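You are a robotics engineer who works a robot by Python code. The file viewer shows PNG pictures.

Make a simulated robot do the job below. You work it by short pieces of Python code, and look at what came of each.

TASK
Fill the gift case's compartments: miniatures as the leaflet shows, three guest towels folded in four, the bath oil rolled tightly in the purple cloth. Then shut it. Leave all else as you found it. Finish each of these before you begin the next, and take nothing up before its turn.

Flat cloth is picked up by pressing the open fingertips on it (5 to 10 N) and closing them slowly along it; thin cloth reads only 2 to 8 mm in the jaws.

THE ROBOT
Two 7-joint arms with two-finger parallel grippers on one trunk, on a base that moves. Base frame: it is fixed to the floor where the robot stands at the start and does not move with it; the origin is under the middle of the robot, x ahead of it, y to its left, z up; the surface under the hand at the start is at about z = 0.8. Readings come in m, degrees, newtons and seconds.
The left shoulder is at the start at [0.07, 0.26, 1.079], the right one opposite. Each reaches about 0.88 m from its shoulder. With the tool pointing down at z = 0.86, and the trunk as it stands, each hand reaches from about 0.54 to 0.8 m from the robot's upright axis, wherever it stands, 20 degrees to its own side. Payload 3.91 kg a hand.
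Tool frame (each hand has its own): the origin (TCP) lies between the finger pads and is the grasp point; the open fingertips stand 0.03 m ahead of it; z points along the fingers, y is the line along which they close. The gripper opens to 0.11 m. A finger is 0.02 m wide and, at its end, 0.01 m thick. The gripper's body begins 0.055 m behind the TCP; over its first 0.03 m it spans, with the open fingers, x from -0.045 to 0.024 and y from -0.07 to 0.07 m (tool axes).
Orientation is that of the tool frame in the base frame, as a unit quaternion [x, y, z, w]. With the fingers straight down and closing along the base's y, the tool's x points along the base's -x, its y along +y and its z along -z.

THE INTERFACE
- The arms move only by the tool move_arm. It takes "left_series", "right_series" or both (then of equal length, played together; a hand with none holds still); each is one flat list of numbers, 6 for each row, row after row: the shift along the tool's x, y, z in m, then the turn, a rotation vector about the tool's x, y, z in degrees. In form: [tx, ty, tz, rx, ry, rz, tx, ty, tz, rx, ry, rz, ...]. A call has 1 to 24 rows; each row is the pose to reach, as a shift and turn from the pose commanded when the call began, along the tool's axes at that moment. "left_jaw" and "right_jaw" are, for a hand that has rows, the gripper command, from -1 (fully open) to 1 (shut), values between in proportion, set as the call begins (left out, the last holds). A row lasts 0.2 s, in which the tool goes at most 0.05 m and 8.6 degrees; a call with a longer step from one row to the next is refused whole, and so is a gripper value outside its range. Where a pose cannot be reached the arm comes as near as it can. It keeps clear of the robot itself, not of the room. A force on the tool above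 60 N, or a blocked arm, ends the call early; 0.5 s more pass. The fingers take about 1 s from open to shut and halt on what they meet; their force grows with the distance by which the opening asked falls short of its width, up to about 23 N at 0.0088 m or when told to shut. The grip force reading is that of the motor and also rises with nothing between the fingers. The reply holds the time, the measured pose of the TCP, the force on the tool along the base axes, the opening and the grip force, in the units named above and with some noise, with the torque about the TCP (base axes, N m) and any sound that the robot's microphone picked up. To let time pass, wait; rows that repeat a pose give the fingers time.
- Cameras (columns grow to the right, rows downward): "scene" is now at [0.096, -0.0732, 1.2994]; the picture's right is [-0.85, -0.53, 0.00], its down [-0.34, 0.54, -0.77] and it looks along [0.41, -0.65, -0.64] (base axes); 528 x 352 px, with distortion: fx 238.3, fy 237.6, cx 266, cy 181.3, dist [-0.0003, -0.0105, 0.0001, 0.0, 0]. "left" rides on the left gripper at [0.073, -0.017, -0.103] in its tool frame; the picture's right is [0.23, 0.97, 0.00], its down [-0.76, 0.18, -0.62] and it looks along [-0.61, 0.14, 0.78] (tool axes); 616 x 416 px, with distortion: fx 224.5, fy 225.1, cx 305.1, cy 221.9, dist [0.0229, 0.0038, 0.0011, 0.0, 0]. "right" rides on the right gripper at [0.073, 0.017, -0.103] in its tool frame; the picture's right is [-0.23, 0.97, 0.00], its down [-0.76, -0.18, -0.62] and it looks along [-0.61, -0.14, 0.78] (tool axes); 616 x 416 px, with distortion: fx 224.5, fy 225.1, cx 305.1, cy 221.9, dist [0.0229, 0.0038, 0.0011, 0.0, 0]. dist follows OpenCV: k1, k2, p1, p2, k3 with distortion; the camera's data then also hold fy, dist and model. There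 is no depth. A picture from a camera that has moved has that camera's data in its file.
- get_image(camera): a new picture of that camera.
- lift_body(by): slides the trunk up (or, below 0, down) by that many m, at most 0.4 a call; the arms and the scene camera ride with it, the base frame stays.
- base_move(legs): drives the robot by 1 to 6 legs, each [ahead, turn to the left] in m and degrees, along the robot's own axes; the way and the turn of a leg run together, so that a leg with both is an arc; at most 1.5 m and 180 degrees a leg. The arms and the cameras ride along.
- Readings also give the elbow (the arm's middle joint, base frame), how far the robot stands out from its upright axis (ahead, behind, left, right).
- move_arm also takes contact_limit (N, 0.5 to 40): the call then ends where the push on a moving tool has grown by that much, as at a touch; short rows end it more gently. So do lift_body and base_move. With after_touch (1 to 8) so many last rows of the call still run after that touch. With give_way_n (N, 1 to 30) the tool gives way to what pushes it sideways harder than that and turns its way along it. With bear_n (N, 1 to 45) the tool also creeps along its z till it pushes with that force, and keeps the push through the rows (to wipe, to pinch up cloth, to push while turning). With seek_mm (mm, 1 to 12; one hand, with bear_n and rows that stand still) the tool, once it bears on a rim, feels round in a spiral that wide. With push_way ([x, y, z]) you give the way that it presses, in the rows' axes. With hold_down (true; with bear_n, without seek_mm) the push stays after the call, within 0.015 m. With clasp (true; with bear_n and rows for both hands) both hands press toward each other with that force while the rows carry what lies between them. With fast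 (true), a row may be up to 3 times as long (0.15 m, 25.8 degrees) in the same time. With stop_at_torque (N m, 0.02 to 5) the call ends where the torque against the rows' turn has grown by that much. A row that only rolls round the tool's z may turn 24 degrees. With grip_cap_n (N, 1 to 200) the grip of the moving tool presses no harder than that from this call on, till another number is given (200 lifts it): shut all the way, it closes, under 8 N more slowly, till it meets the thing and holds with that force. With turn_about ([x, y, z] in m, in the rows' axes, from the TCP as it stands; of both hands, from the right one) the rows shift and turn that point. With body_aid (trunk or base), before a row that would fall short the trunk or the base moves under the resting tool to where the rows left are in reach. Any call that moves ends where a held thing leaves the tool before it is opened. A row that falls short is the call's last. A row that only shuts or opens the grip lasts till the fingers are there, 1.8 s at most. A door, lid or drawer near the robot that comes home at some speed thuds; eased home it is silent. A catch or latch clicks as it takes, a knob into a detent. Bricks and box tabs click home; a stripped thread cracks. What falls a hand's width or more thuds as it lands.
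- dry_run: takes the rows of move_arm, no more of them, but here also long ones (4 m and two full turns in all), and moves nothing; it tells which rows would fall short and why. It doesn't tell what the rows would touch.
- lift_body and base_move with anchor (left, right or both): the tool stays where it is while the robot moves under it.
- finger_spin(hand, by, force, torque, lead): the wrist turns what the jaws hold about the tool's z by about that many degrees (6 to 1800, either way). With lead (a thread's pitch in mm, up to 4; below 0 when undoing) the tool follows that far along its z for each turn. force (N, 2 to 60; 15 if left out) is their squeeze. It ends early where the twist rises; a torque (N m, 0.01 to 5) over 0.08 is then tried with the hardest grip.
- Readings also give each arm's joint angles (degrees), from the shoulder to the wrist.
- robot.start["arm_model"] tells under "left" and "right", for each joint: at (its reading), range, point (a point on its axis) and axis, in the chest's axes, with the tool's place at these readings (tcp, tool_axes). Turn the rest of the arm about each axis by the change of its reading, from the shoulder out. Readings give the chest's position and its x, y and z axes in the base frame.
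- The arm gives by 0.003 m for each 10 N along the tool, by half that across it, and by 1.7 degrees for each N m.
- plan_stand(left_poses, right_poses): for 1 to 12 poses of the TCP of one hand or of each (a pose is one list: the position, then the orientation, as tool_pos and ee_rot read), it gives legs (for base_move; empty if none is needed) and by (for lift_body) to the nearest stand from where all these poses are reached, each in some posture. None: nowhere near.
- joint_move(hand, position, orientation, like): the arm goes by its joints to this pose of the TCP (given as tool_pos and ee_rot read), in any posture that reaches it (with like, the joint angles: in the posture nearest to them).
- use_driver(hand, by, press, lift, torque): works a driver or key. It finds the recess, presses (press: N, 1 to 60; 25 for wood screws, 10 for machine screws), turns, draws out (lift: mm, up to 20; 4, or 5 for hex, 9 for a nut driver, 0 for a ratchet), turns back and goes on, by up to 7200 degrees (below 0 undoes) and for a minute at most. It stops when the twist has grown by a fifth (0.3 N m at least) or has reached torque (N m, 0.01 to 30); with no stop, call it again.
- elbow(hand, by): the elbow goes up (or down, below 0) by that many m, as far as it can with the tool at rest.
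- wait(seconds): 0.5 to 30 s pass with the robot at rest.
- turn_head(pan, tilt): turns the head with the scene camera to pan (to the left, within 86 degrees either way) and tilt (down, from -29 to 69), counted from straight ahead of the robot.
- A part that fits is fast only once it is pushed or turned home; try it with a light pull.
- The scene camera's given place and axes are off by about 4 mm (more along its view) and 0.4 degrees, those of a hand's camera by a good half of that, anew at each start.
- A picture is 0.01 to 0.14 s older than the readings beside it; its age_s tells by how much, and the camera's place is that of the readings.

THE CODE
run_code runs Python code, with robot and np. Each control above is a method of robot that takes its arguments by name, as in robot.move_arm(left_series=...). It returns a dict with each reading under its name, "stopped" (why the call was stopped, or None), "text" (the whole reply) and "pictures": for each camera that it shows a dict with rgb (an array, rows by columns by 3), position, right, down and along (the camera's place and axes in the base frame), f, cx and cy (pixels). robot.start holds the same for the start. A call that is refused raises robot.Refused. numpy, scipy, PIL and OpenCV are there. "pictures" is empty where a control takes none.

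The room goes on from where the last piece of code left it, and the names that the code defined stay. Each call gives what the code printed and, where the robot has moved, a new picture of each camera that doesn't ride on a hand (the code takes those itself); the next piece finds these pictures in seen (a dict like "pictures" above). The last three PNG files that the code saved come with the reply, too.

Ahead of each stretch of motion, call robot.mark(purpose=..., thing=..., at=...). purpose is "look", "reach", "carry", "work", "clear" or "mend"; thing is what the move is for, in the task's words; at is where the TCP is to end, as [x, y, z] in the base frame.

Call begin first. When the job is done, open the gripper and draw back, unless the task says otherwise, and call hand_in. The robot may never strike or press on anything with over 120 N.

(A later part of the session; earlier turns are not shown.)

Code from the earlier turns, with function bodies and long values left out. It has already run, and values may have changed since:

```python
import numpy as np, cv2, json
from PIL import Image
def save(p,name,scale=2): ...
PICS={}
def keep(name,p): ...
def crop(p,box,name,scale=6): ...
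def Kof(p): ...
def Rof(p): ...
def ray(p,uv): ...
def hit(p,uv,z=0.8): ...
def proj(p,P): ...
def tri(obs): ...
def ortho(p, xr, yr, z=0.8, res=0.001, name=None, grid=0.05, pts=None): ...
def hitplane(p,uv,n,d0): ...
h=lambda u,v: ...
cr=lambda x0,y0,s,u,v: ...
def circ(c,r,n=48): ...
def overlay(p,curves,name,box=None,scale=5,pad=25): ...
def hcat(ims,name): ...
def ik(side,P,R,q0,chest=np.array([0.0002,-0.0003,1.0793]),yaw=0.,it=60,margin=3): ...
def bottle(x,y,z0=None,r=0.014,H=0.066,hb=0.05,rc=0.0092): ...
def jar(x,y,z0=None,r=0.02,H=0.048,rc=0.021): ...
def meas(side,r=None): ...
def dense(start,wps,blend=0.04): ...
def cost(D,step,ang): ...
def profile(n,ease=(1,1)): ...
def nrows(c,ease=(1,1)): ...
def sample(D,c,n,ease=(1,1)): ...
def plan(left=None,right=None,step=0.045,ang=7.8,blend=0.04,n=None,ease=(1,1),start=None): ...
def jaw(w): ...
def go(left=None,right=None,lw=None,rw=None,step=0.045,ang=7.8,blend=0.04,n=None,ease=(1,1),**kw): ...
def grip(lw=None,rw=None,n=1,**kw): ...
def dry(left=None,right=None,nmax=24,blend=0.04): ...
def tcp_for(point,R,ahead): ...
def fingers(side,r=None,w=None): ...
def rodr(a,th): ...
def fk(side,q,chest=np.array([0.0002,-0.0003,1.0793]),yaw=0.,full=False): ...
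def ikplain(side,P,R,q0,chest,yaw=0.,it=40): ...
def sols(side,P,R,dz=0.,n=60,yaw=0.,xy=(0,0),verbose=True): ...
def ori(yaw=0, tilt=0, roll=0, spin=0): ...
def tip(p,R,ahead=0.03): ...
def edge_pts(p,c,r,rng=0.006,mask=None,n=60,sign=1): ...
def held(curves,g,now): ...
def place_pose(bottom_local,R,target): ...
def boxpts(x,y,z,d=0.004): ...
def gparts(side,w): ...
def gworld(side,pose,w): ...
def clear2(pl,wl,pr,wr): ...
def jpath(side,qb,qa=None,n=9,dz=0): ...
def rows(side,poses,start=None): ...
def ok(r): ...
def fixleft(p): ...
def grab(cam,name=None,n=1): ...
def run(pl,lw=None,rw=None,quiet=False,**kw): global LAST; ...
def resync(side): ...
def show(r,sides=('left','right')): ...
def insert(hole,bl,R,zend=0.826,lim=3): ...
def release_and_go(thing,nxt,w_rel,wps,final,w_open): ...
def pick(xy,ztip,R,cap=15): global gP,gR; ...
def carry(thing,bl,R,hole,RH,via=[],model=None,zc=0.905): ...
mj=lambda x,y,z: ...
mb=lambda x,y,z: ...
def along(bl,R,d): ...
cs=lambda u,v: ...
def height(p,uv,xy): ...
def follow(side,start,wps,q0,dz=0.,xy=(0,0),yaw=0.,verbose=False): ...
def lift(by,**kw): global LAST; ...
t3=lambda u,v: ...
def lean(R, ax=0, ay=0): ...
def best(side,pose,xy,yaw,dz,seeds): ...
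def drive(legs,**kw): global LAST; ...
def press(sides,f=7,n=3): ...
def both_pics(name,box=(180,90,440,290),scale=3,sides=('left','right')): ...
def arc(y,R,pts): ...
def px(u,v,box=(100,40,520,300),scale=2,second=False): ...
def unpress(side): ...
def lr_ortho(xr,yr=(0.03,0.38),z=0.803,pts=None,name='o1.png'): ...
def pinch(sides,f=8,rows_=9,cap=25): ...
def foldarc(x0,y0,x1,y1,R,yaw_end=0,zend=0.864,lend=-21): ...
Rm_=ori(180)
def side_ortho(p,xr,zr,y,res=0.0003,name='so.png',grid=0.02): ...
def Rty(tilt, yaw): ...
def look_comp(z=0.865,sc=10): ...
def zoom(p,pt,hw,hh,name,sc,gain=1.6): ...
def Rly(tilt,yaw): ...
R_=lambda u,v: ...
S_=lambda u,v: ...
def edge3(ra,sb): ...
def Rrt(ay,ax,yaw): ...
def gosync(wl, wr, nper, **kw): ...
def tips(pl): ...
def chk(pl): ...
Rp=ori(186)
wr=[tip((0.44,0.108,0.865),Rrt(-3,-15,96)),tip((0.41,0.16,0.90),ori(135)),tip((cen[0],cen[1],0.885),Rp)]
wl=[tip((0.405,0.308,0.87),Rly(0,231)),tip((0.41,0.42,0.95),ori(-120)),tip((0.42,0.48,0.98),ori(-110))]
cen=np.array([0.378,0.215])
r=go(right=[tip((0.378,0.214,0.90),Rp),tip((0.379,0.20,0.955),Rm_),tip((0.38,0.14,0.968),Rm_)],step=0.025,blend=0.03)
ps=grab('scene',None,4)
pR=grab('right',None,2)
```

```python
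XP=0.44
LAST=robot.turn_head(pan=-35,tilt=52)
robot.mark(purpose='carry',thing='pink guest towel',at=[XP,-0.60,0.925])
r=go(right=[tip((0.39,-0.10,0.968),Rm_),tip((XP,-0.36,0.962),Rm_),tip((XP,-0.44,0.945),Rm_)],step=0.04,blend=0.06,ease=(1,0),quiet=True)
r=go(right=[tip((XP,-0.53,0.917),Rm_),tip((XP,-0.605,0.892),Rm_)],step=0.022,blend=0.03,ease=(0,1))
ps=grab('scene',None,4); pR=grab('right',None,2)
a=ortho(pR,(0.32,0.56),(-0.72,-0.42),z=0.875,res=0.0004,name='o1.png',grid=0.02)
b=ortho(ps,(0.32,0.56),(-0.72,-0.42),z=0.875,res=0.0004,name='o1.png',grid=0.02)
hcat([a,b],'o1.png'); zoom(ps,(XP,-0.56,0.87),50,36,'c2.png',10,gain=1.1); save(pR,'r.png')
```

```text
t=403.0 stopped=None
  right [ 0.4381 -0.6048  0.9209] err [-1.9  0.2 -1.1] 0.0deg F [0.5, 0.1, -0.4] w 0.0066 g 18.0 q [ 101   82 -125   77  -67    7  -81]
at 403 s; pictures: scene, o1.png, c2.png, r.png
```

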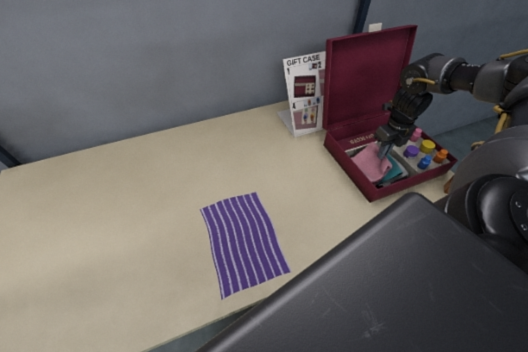

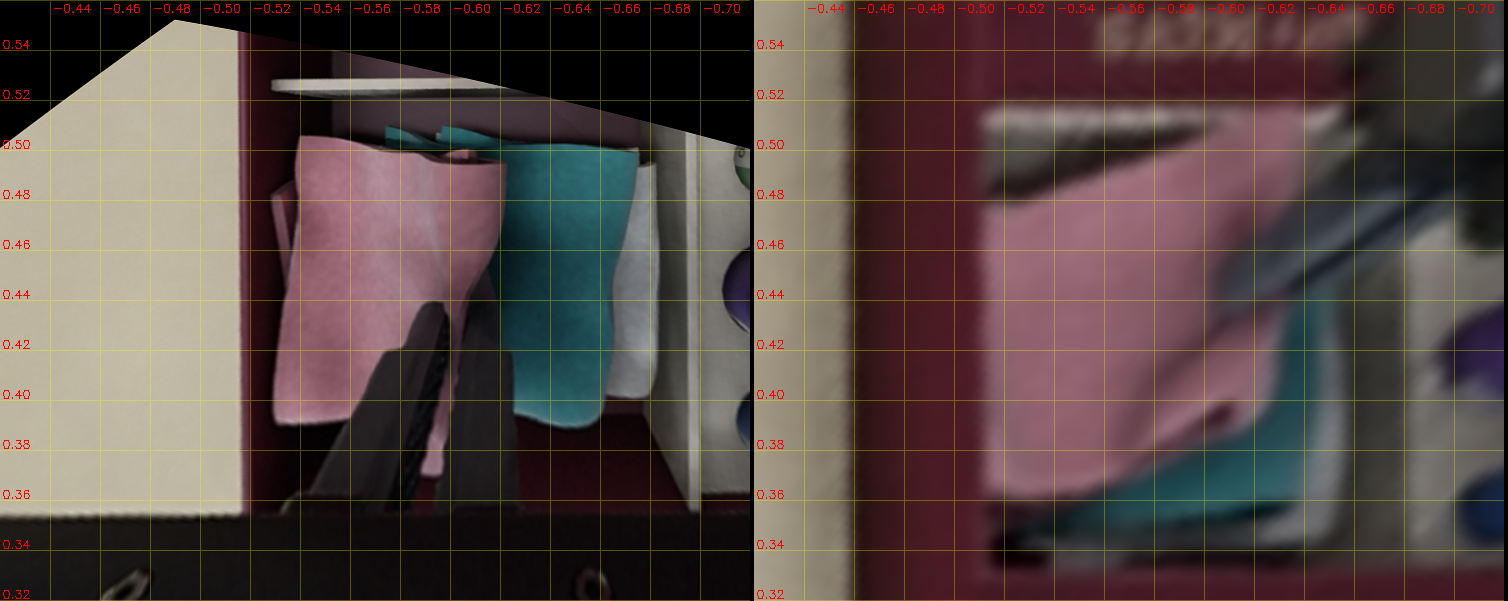

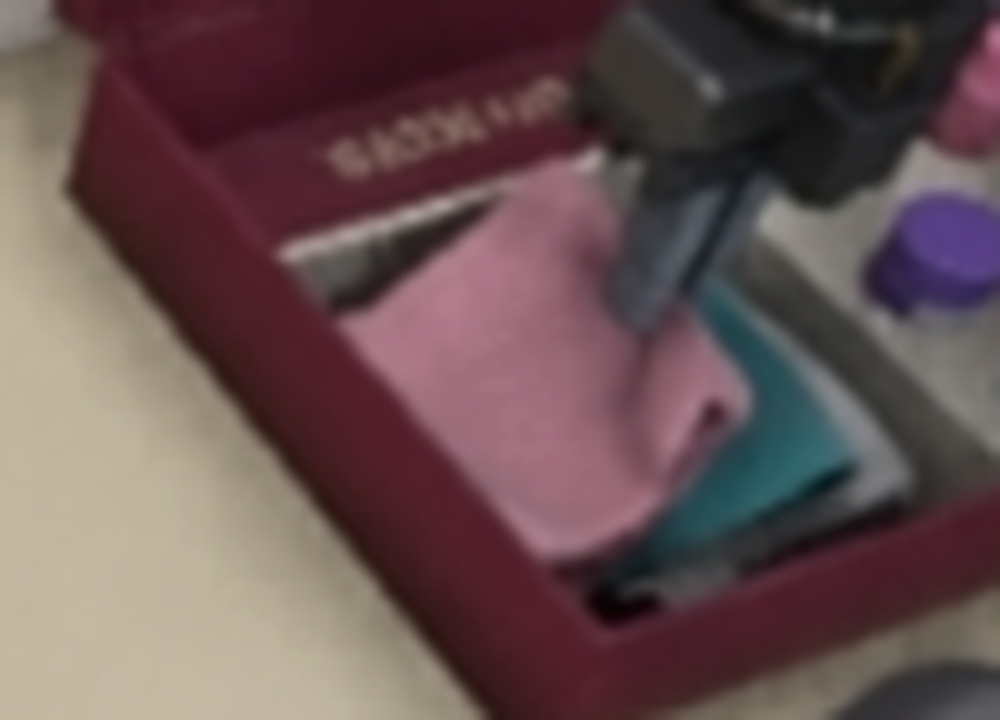

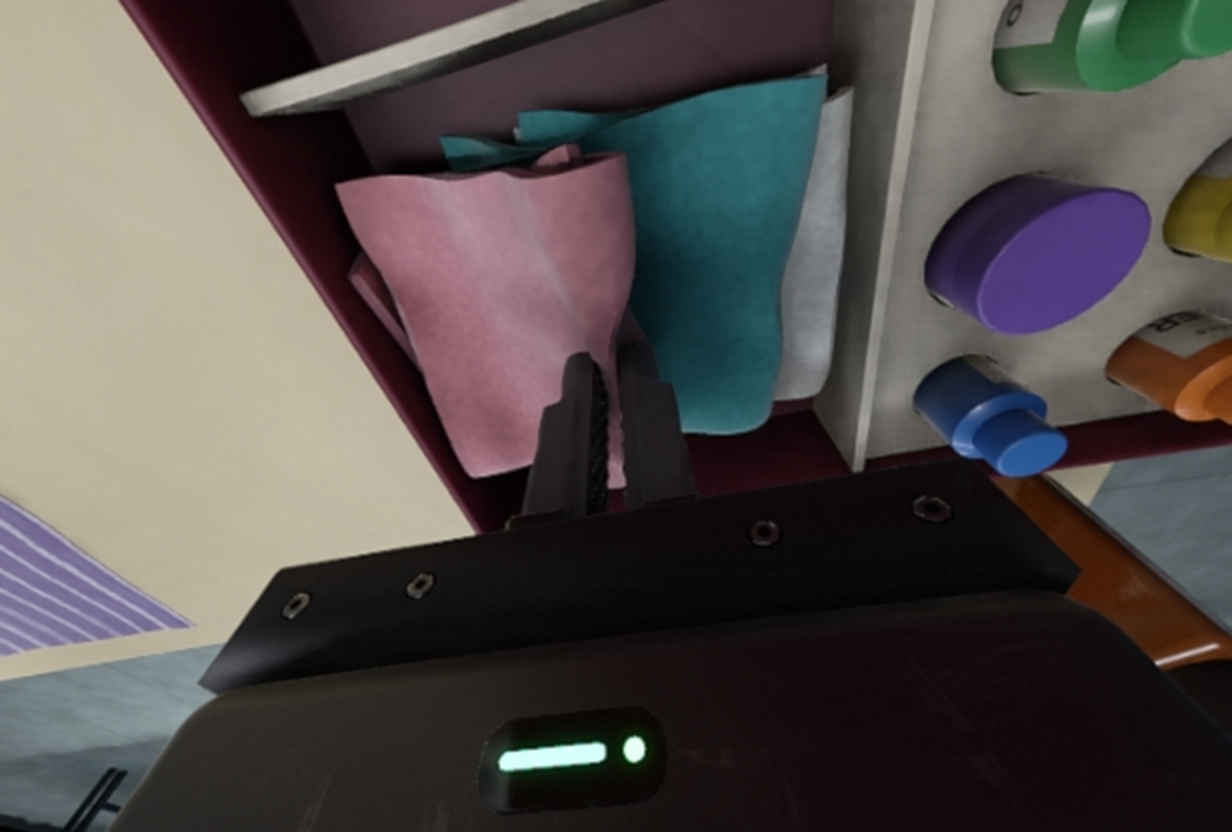

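```python
robot.mark(purpose='carry',thing='pink guest towel',at=[XP,-0.662,0.905])
r=go(right=[tip((XP,-0.645,0.888),Rm_),tip((XP,-0.664,0.876),Rm_)],step=0.015,blend=0.015)
ps,pR=look_comp(0.855)
```

```text
t=404.6 stopped=None
  right [ 0.4379 -0.6637  0.905 ] err [-2.1  0.3 -1. ] 0.2deg F [0.6, 0.5, -0.1] w 0.0069 g 17.8 q [  95   80 -127   62  -62   15  -91]
at 405 s; pictures: scene, o1.png, c2.png, r.png
```

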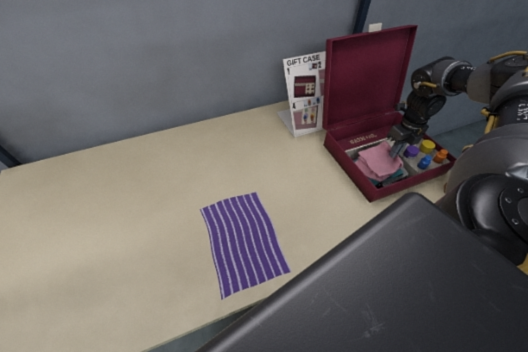

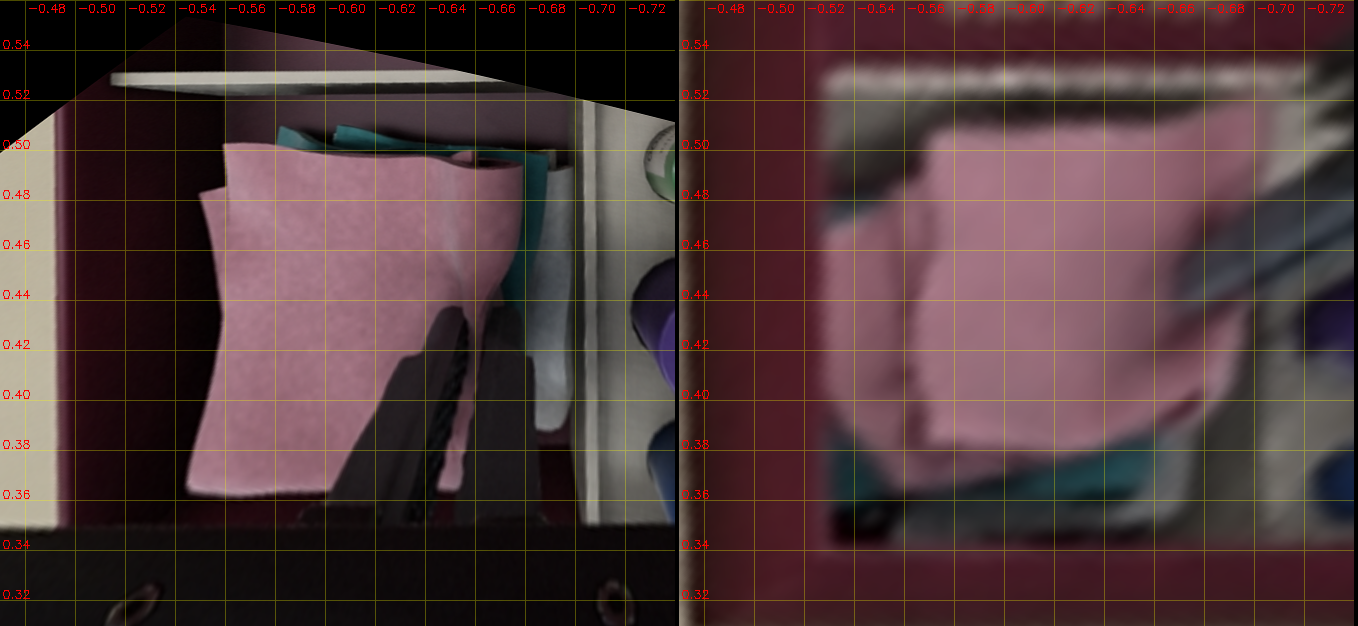

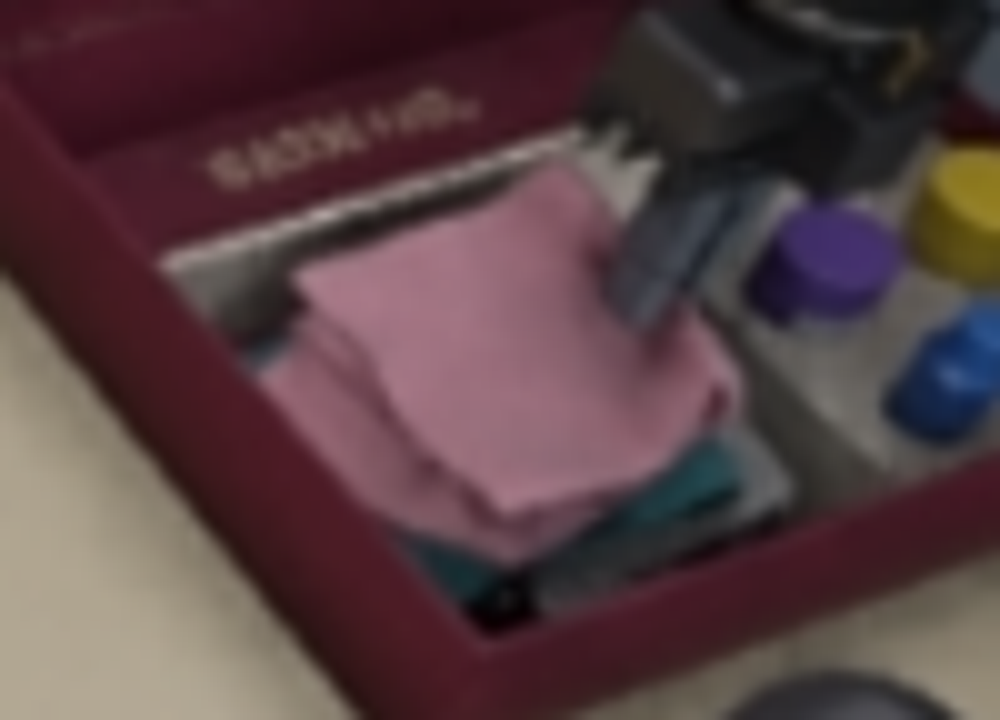

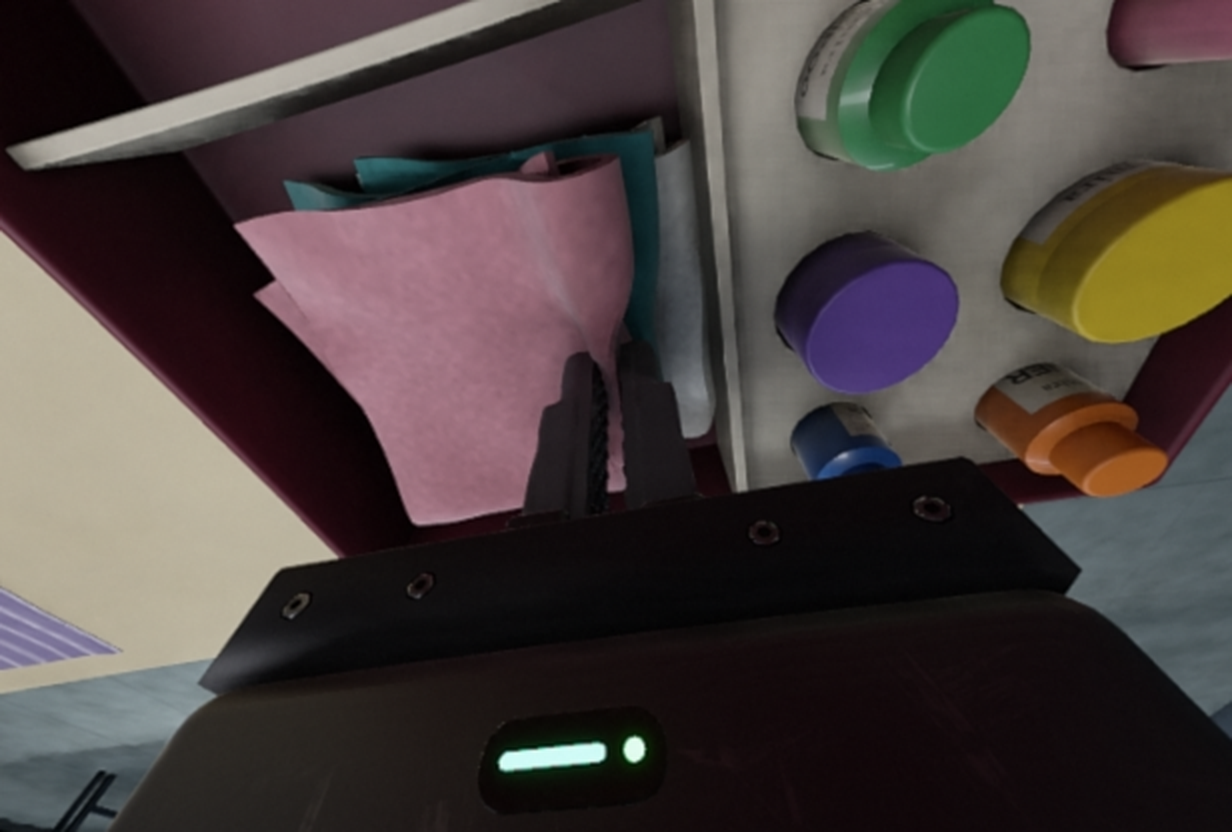

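```python
robot.mark(purpose='carry',thing='pink guest towel',at=[XP,-0.664,0.893])
r=go(right=[tip((XP,-0.664,0.864),Rm_)],step=0.01,quiet=True)
robot.mark(purpose='clear',thing='pink guest towel',at=[0.43,-0.655,0.97])
grip(rw=0.03,n=2)
r=go(right=[tip((XP,-0.665,0.90),Rm_),tip((0.43,-0.65,0.945),Rty(3,180))],step=0.025,blend=0.02)
ps,pR=look_comp(0.855); PICS['r_pk_done']=pR; PICS['s_pk_done']=ps
```

```text
t=406.8 stopped=None
  right [ 0.4382 -0.6637  0.8934] err [-1.8  0.3 -0.6] 0.2deg F [0.2, -0.7, 0.4] w 0.0297 g 0.1 q [  92   79 -127   61  -59   16  -90]
t=408.3 stopped=None
  right [ 0.4262 -0.65    0.9744] err [-2.2  0.  -0.6] 0.1deg F [0.6, 0.0, -0.4] w 0.0297 g 0.0 q [ 108   88 -118   73  -78    4  -92]
at 408 s; pictures: scene, o1.png, c2.png, r.png
```

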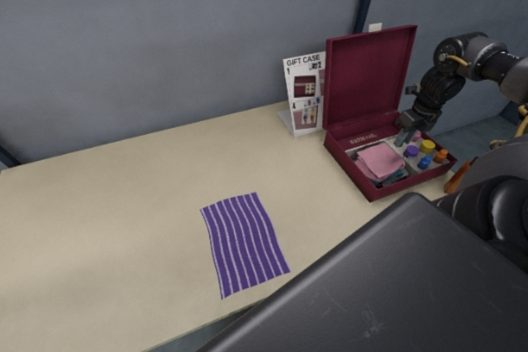

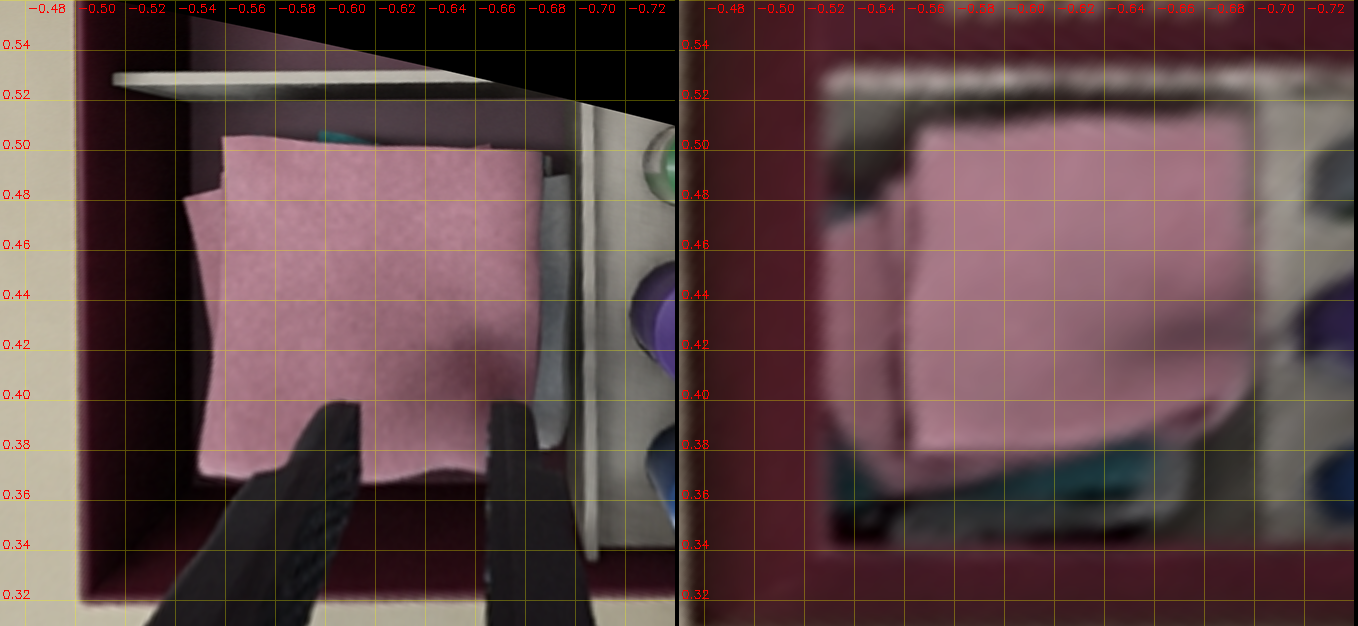

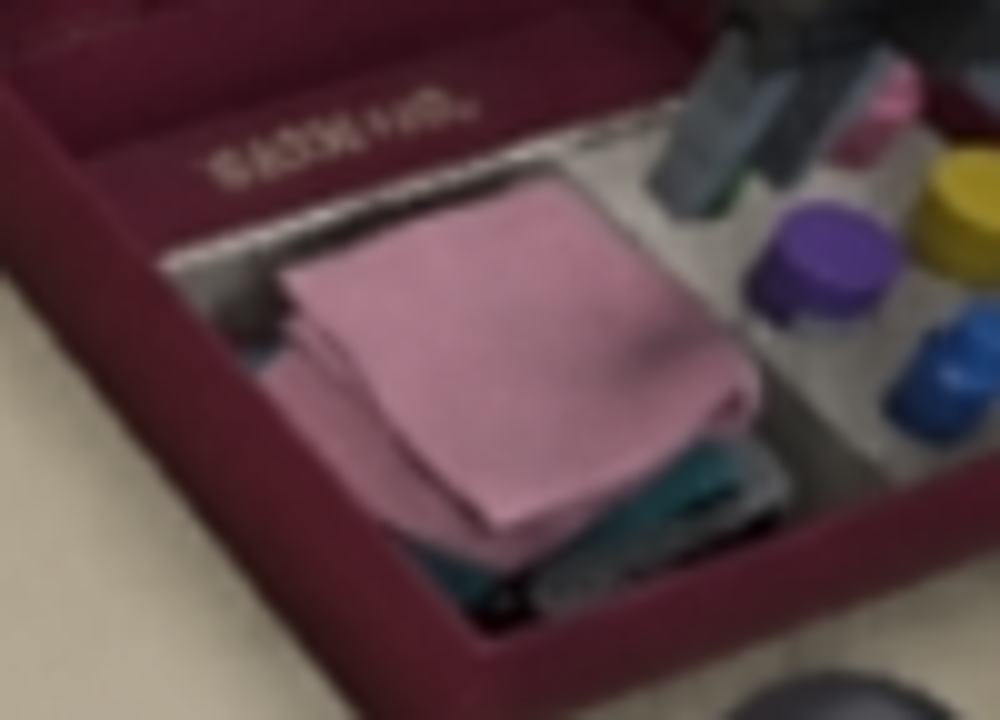

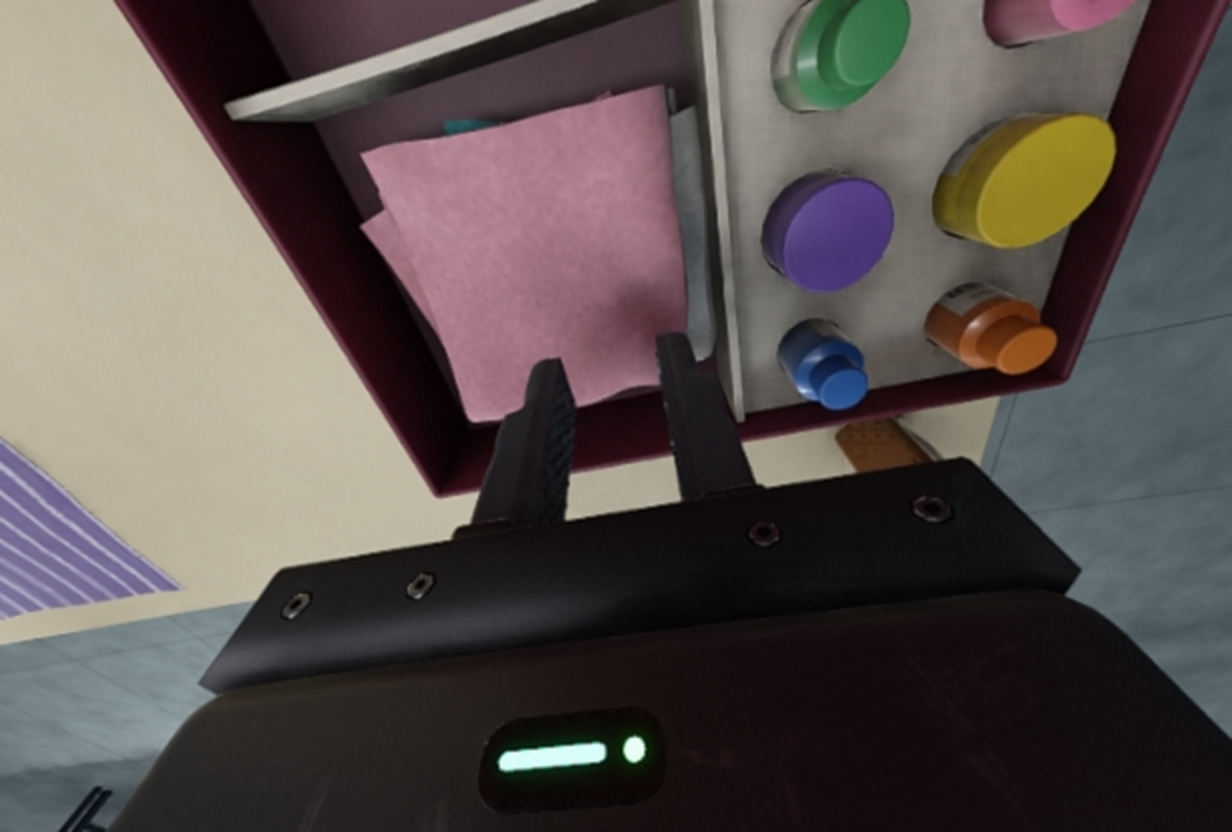

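```python
C=np.array([0.269,-0.811,0.88]); ims=[]
for k,p in PICS.items():
    d=C-np.array(p['position']); 
    if d@np.array(p['along'])<0.05: continue
    uv=proj(p,np.array([C]))[0]; H,W=p['rgb'].shape[:2]
    if 20<uv[0]<W-20 and 20<uv[1]<H-20:
        s=0.11*p['f']/(d@np.array(p['along']))
        im=Image.fromarray(p['rgb']).crop((int(uv[0]-s),int(uv[1]-s),int(uv[0]+s),int(uv[1]+s))).resize((300,300),Image.BICUBIC)
        im=np.array(im); cv2.putText(im,k,(5,20),0,0.7,(0,255,0),2); ims.append(im)
print(len(ims))
while len(ims)%6: ims.append(np.zeros((300,300,3),np.uint8))
Image.fromarray(np.vstack([np.hstack(ims[i:i+6]) for i in range(0,len(ims),6)])).save('c.png')
```

```text
17
at 408 s; pictures: c.png
```

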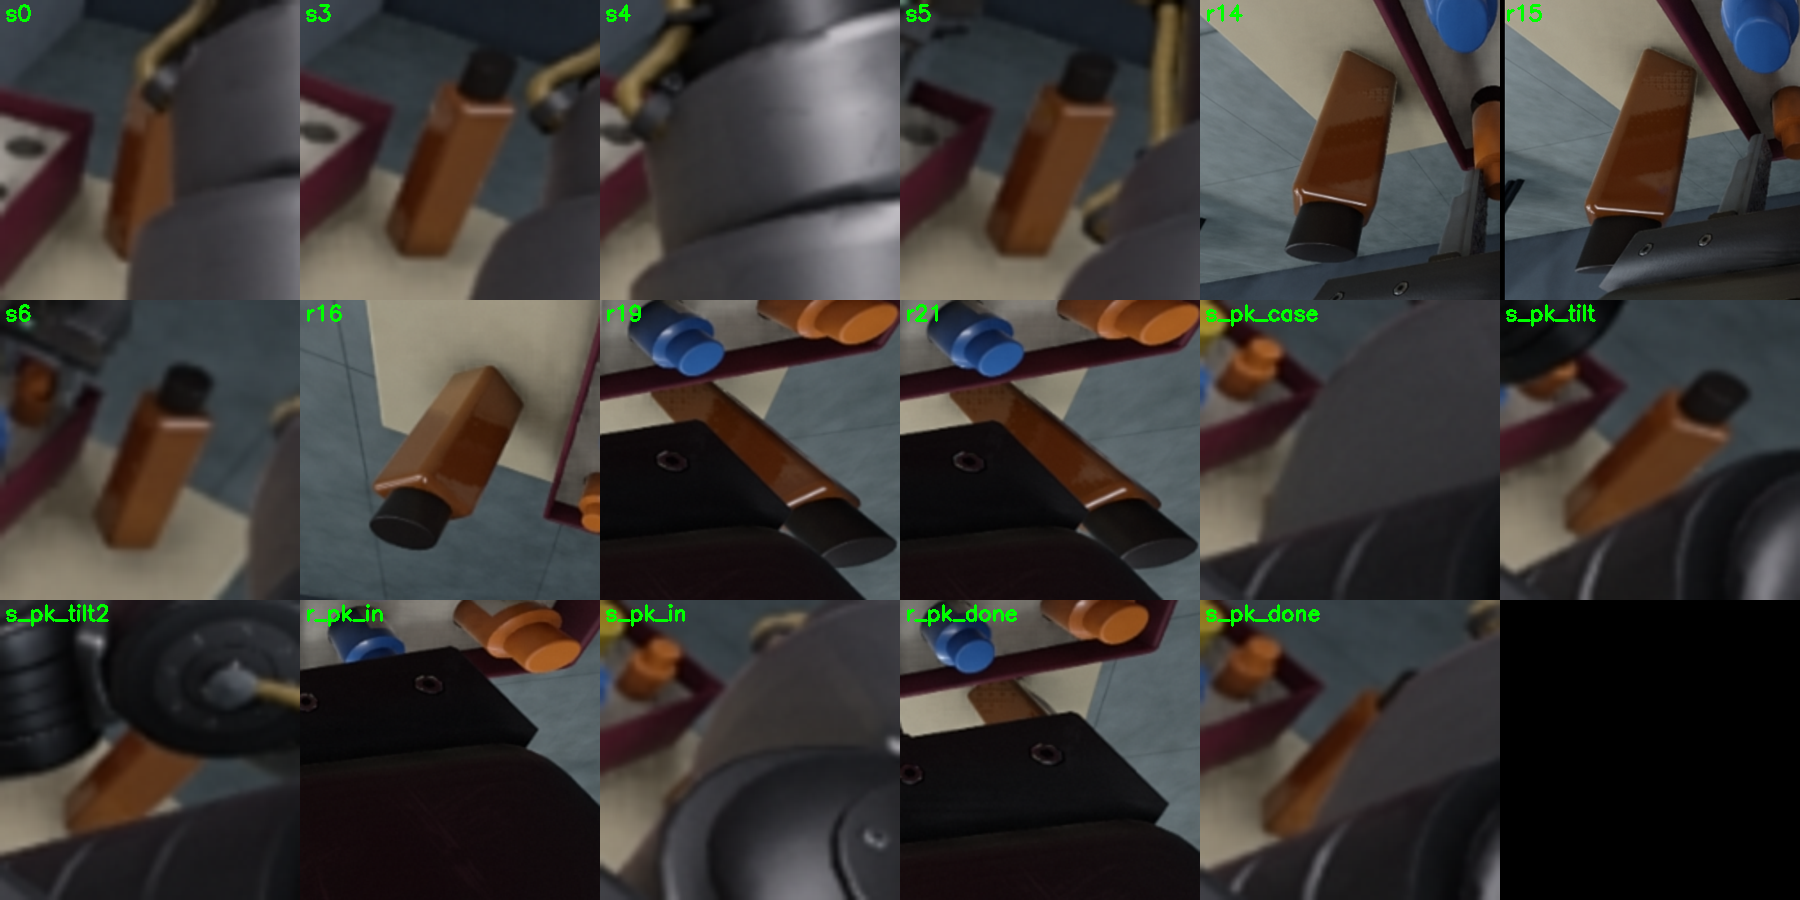

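```python
def wire(c,yaw,w,hb,ht,rc,d=None):
    d=d or w; a=np.radians(yaw); e1=np.array([np.cos(a),np.sin(a),0]); e2=np.array([-np.sin(a),np.cos(a),0]); c=np.array([c[0],c[1],0.8])
    K=[c+e1*s*w/2+e2*t*d/2 for s,t in((1,1),(1,-1),(-1,-1),(-1,1))]; up=np.array([0,0,hb]); L=[]
    for i in range(4): L+=[(K[i],K[(i+1)%4]),(K[i]+up,K[(i+1)%4]+up),(K[i],K[i]+up)]
    t=np.linspace(0,2*np.pi,25)
    for z in (hb,ht):
        Q=[c+np.array([rc*np.cos(x),rc*np.sin(x),z]) for x in t]; L+=list(zip(Q,Q[1:]))
    return L
def drawwire(p,L,C,half=0.11,size=600):
    d=C-np.array(p['position']); uv=proj(p,np.array([C]))[0]; s=int(half*p['f']/(d@np.array(p['along']))); x0,y0=int(uv[0]-s),int(uv[1]-s); sc=size/(2*s)
    im=np.array(Image.fromarray(p['rgb']).crop((x0,y0,x0+2*s,y0+2*s)).resize((size,size),Image.BICUBIC))
    im=np.clip(im.astype(float)*1.4,0,255).astype(np.uint8)
    for a,b in L:
        q=(proj(p,np.array([a,b]))-[x0,y0]+0.5)*sc-0.5
        cv2.line(im,tuple(np.round(q[0]).astype(int)),tuple(np.round(q[1]).astype(int)),(0,255,0),1,cv2.LINE_AA)
    return im
L=wire((0.269,-0.811),45,0.037,0.132,0.16,0.014)
hcat([drawwire(PICS[k],L,C) for k in ['r14','r16','s6']],'c.png')
```

```text
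at 408 s; pictures: c.png
```

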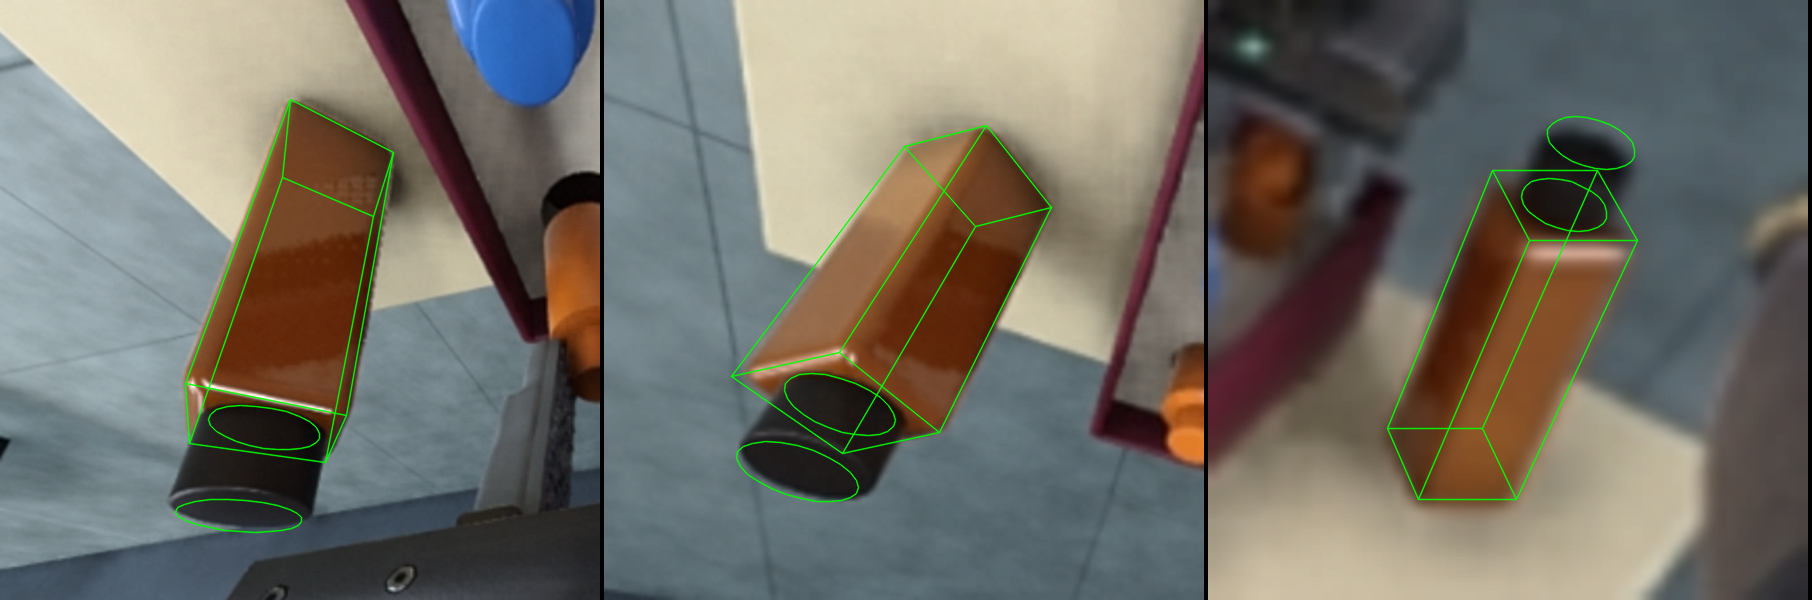

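```python
OC=np.array([0.2695,-0.8115])
hd=np.array([np.cos(np.radians(-45)),np.sin(np.radians(-45)),0])
def oilpose(T,back=0.,z=0.868):
    R=ori(-45,T,spin=180); p=np.array([OC[0],OC[1],z])+hd*0.008-R[:,2]*back
    return tip(p,R)
for T in (55,65,75,90):
    print('T',T); P,R=oilpose(T); sols('right',P,R,dz=0.197,yaw=13.2,xy=(-0.069,-0.008),n=30)
    w=[tip((0.33,-0.66,0.955),ori(-20,T*0.45,spin=180)),oilpose(T,0.10),oilpose(T)]
    r=dry(right=w,blend=0.03)
```

```text
T 55
   q [   3   23  107   85  -55  -52 -171] elbow [ 0.11 -0.41  0.94] margin 1
   q [ 18  26 121  84 -56 -63 168] elbow [ 0.18 -0.41  0.96] margin 3
   q [ 30  29 129  86 -48 -72 145] elbow [ 0.24 -0.41  0.99] margin 17
   q [ 127  144 -126   89  -15  -23 -110] elbow [-0.1  -0.53  1.09] margin 3
   q [ 53  42 128  88  32 -76  51] elbow [ 0.32 -0.46  1.1 ] margin 18
   q [ -59   40   49   89  -10  -23 -104] elbow [-0.1  -0.55  1.11] margin 7
   q [ 64  55 135  85  54 -67  14] elbow [ 0.3  -0.52  1.17] margin 11
   q [110  81 135  86  50 -43 -30] elbow [ 0.18 -0.6   1.27] margin 12
   q [-65  98 -48  86  49 -42 -32] elbow [ 0.18 -0.61  1.27] margin 1
   q [  55   99 -146   87   39  -33  -48] elbow [ 0.1  -0.62  1.28] margin 1
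rows 12 | every row is in reach
T 65
   q [  -2   18  103   84  -49  -35 -171] elbow [ 0.07 -0.39  0.93] margin 1
   q [ 14  23 121  82 -59 -48 171] elbow [ 0.16 -0.4   0.94] margin 1
   q [ 29  31 139  81 -63 -63 149] elbow [ 0.24 -0.42  0.99] margin 7
   q [ -37   24   63   88  -16  -19 -134] elbow [-0.09 -0.46  1.  ] margin 28
   q [ -62   43   34   88   16  -19 -102] elbow [-0.1  -0.56  1.13] margin 3
   q [  16   88 -124   82   59  -48  -46] elbow [ 0.14 -0.61  1.24] margin 22
   q [114  93 143  83  58 -45 -51] elbow [ 0.12 -0.62  1.24] margin 4
   q [-65  87 -38  83  58 -45 -50] elbow [ 0.12 -0.62  1.24] margin 1
rows 13 | every row is in reach
T 75
   q [  -7   15   97   81  -41  -17 -171] elbow [ 0.04 -0.38  0.92] margin 1
   q [ -28   18   69   84  -15   -8 -148] elbow [-0.06 -0.42  0.96] margin 24
   q [ 26  31 146  75 -71 -52 149] elbow [ 0.22 -0.42  0.98] margin 1
   q [ -57   43   22   82   34  -14 -105] elbow [-0.09 -0.55  1.11] margin 8
   q [-57  73 -30  76  65 -40 -71] elbow [ 0.05 -0.61  1.18] margin 8
   q [125 106 146  76  66 -41 -70] elbow [ 0.06 -0.61  1.19] margin 1
rows 14 | right hand would fall short: row 11, 12 (row 11: joint 2, 3 at its end (1 is at the shoulder); short by 0.021 m and 6.0 degrees; another posture of the arm reaches the last pose; with body_aid the robot looks for a place from which the rows are in reach)
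T 90
   q [  3  18 114  67 -54  -3 168] elbow [ 0.09 -0.38  0.92] margin 3
   q [ -12   14   88   73  -29    9 -171] elbow [ 0.01 -0.38  0.93] margin 1
   q [ -24   17   67   74   -6   13 -153] elbow [-0.04 -0.41  0.95] margin 19
   q [ 17  28 146  60 -74 -29 147] elbow [ 0.17 -0.42  0.96] margin 1
   q [ -42   34   24   70   42    4 -115] elbow [-0.07 -0.5   1.03] margin 23
   q [140 122 146  59  75 -31 -83] elbow [ 0.02 -0.58  1.1 ] margin 1
rows 16 | right hand would fall short: row 11, 12, 13, 14, 15, 16 (row 11: joint 2, 3 at its end (1 is at the shoulder); short by 0.021 m and 6.0 degrees; another posture of the arm reaches the last pose; with body_aid the robot looks for a place from which the rows are in reach)
at 408 s; pictures: scene
```

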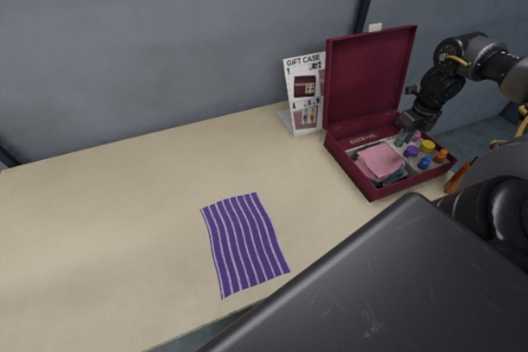

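```python
YC=-0.071; yL=YC+0.065; yR=YC-0.065
seedsR=[[90,0,-115,90,-65,0,100],[90,40,-115,90,-65,0,60],[90,0,-115,90,-65,0,-80],[95,80,-125,70,-65,10,0],[80,20,-130,60,-55,30,70]]
seedsL=[[90,20,-120,90,-60,0,50],[90,-10,-115,80,-65,0,90],[100,0,-115,110,-65,-20,100]]
def poses():
    return {'A_L':('left',tip((0.50,yL,0.804),ori(-90))),'A_R':('right',tip((0.50,yR,0.804),ori(90))),
    'Ae_L':('left',tip((0.405,yL,0.86),lean(ori(-90),45))),'Ae_R':('right',tip((0.405,yR,0.86),lean(ori(90),45))),
    'B_L':('left',tip((0.25,yL,0.804),ori(-90))),'B_R':('right',tip((0.25,yR,0.804),ori(90))),
    'Bm_L':('left',tip((0.37,yL,0.93),ori(-90))),'Bm_R':('right',tip((0.37,yR,0.93),ori(90))),
    'roll':('right',tip((0.40,YC,0.81),ori(270))),'place':('right',tip((0.595,-0.635,0.815),lean(ori(90),25)))}
def evalstand(xy,yaw,dz,PP):
    return {k:int(best(s,p,xy,yaw,dz,seedsR if s=='right' else seedsL)[0]) for k,(s,p) in PP.items()}
for xy,yaw,dz in [((-0.069,-0.008),13,0.197),((-0.069,-0.008),3,0.197),((-0.069,-0.008),-3,0.197),((-0.069,-0.008),-10,0.197)]:
    print(xy,yaw,dz,evalstand(xy,yaw,dz,poses()))
```

```text
(-0.069, -0.008) 13 0.197 {'A_L': -1, 'A_R': 19, 'Ae_L': 1, 'Ae_R': 11, 'B_L': 6, 'B_R': 10, 'Bm_L': 6, 'Bm_R': 14, 'roll': 18, 'place': 31}
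(-0.069, -0.008) 3 0.197 {'A_L': 7, 'A_R': 18, 'Ae_L': 0, 'Ae_R': 18, 'B_L': 13, 'B_R': 15, 'Bm_L': 17, 'Bm_R': 17, 'roll': 18, 'place': 14}
(-0.069, -0.008) -3 0.197 {'A_L': 16, 'A_R': 17, 'Ae_L': -1, 'Ae_R': 23, 'B_L': 15, 'B_R': 15, 'Bm_L': 18, 'Bm_R': 18, 'roll': 18, 'place': 0}
(-0.069, -0.008) -10 0.197 {'A_L': 18, 'A_R': 16, 'Ae_L': -1, 'Ae_R': 27, 'B_L': 15, 'B_R': 16, 'Bm_L': 18, 'Bm_R': 18, 'roll': 16, 'place': -1}
at 408 s; pictures: none, as the robot has not moved
```

```python
for yaw in (4,0):
  for ax,ay in [(45,0),(35,0),(25,0),(45,-15),(35,-12)]:
    b=best('left',tip((0.405,yL,0.86),lean(ori(-90),ax,ay)),(-0.069,-0.008),yaw,0.197,seedsL); print(yaw,ax,ay,int(b[0]),None if b[1] is None else np.round(b[1]))
for k in ['s0','s3','s6','s_pk_done','sc_now']:
    pass
a=ortho(PICS['s_pk_done'],(0.18,0.56),(-0.22,0.08),z=0.803,res=0.0006,name='o1.png',grid=0.02)
b=ortho(PICS['sc_now'],(0.18,0.56),(-0.22,0.08),z=0.803,res=0.0006,name='o1.png',grid=0.02)
hcat([a,b],'o1.png')
```

```text
4 45 0 0 [  85.  -22. -131.  102.  -84.  -49.  136.]
4 35 0 7 [  86.  -15. -123.  102.  -75.  -42.  119.]
4 25 0 12 [  87.  -10. -118.   99.  -71.  -31.  107.]
4 45 -15 32 [  63.   11. -102.  112.  -49.  -74.   62.]
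4 35 -12 17 [  76.    2. -110.  109.  -66.  -56.   93.]
0 45 0 -1 None
0 35 0 8 [  88.  -14. -127.  106.  -76.  -41.  126.]
0 25 0 13 [  88.   -8. -120.  103.  -71.  -32.  113.]
0 45 -15 27 [ 58.  15. -95. 115. -57. -78.  64.]
0 35 -12 16 [  79.    3. -115.  112.  -68.  -56.  103.]
at 408 s; pictures: o1.png
```

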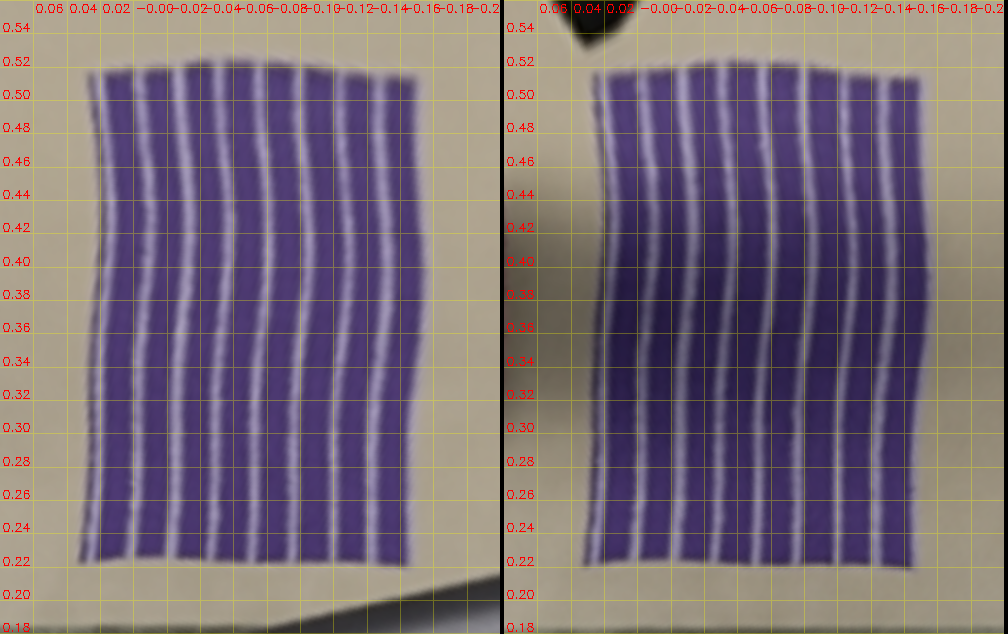

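```python
T=65
w=[tip((0.33,-0.66,0.955),ori(-20,T*0.45,spin=180)),oilpose(T,0.115),oilpose(T,0.065)]
r=dry(right=w+[oilpose(T)],blend=0.03)
if ok(r):
    robot.mark(purpose='reach',thing='bath oil',at=list(oilpose(T)[0]))
    r=go(right=w,rw=0.068,step=0.035,ang=7,blend=0.03)
    pR=grab('right','r_oil',2)
    L=wire(OC,45,0.0365,0.13,0.158,0.0155)
    Image.fromarray(drawwire(pR,L,np.array([OC[0],OC[1],0.88]),half=0.13,size=900)).save('c.png'); save(pR,'r.png')
    print(LAST['right_elbow'])
```

```text
rows 14 | every row is in reach
t=411.6 stopped=None
  right [ 0.2113 -0.7554  0.9066] err [-3.   0.9 -1.5] 0.3deg F [0.8, -0.9, 0.4] w 0.0677 g 0.0 q [ 109  143 -144  101   21  -23 -105]
[-0.147, -0.541, 1.159]
at 412 s; pictures: scene, c.png, r.png
```

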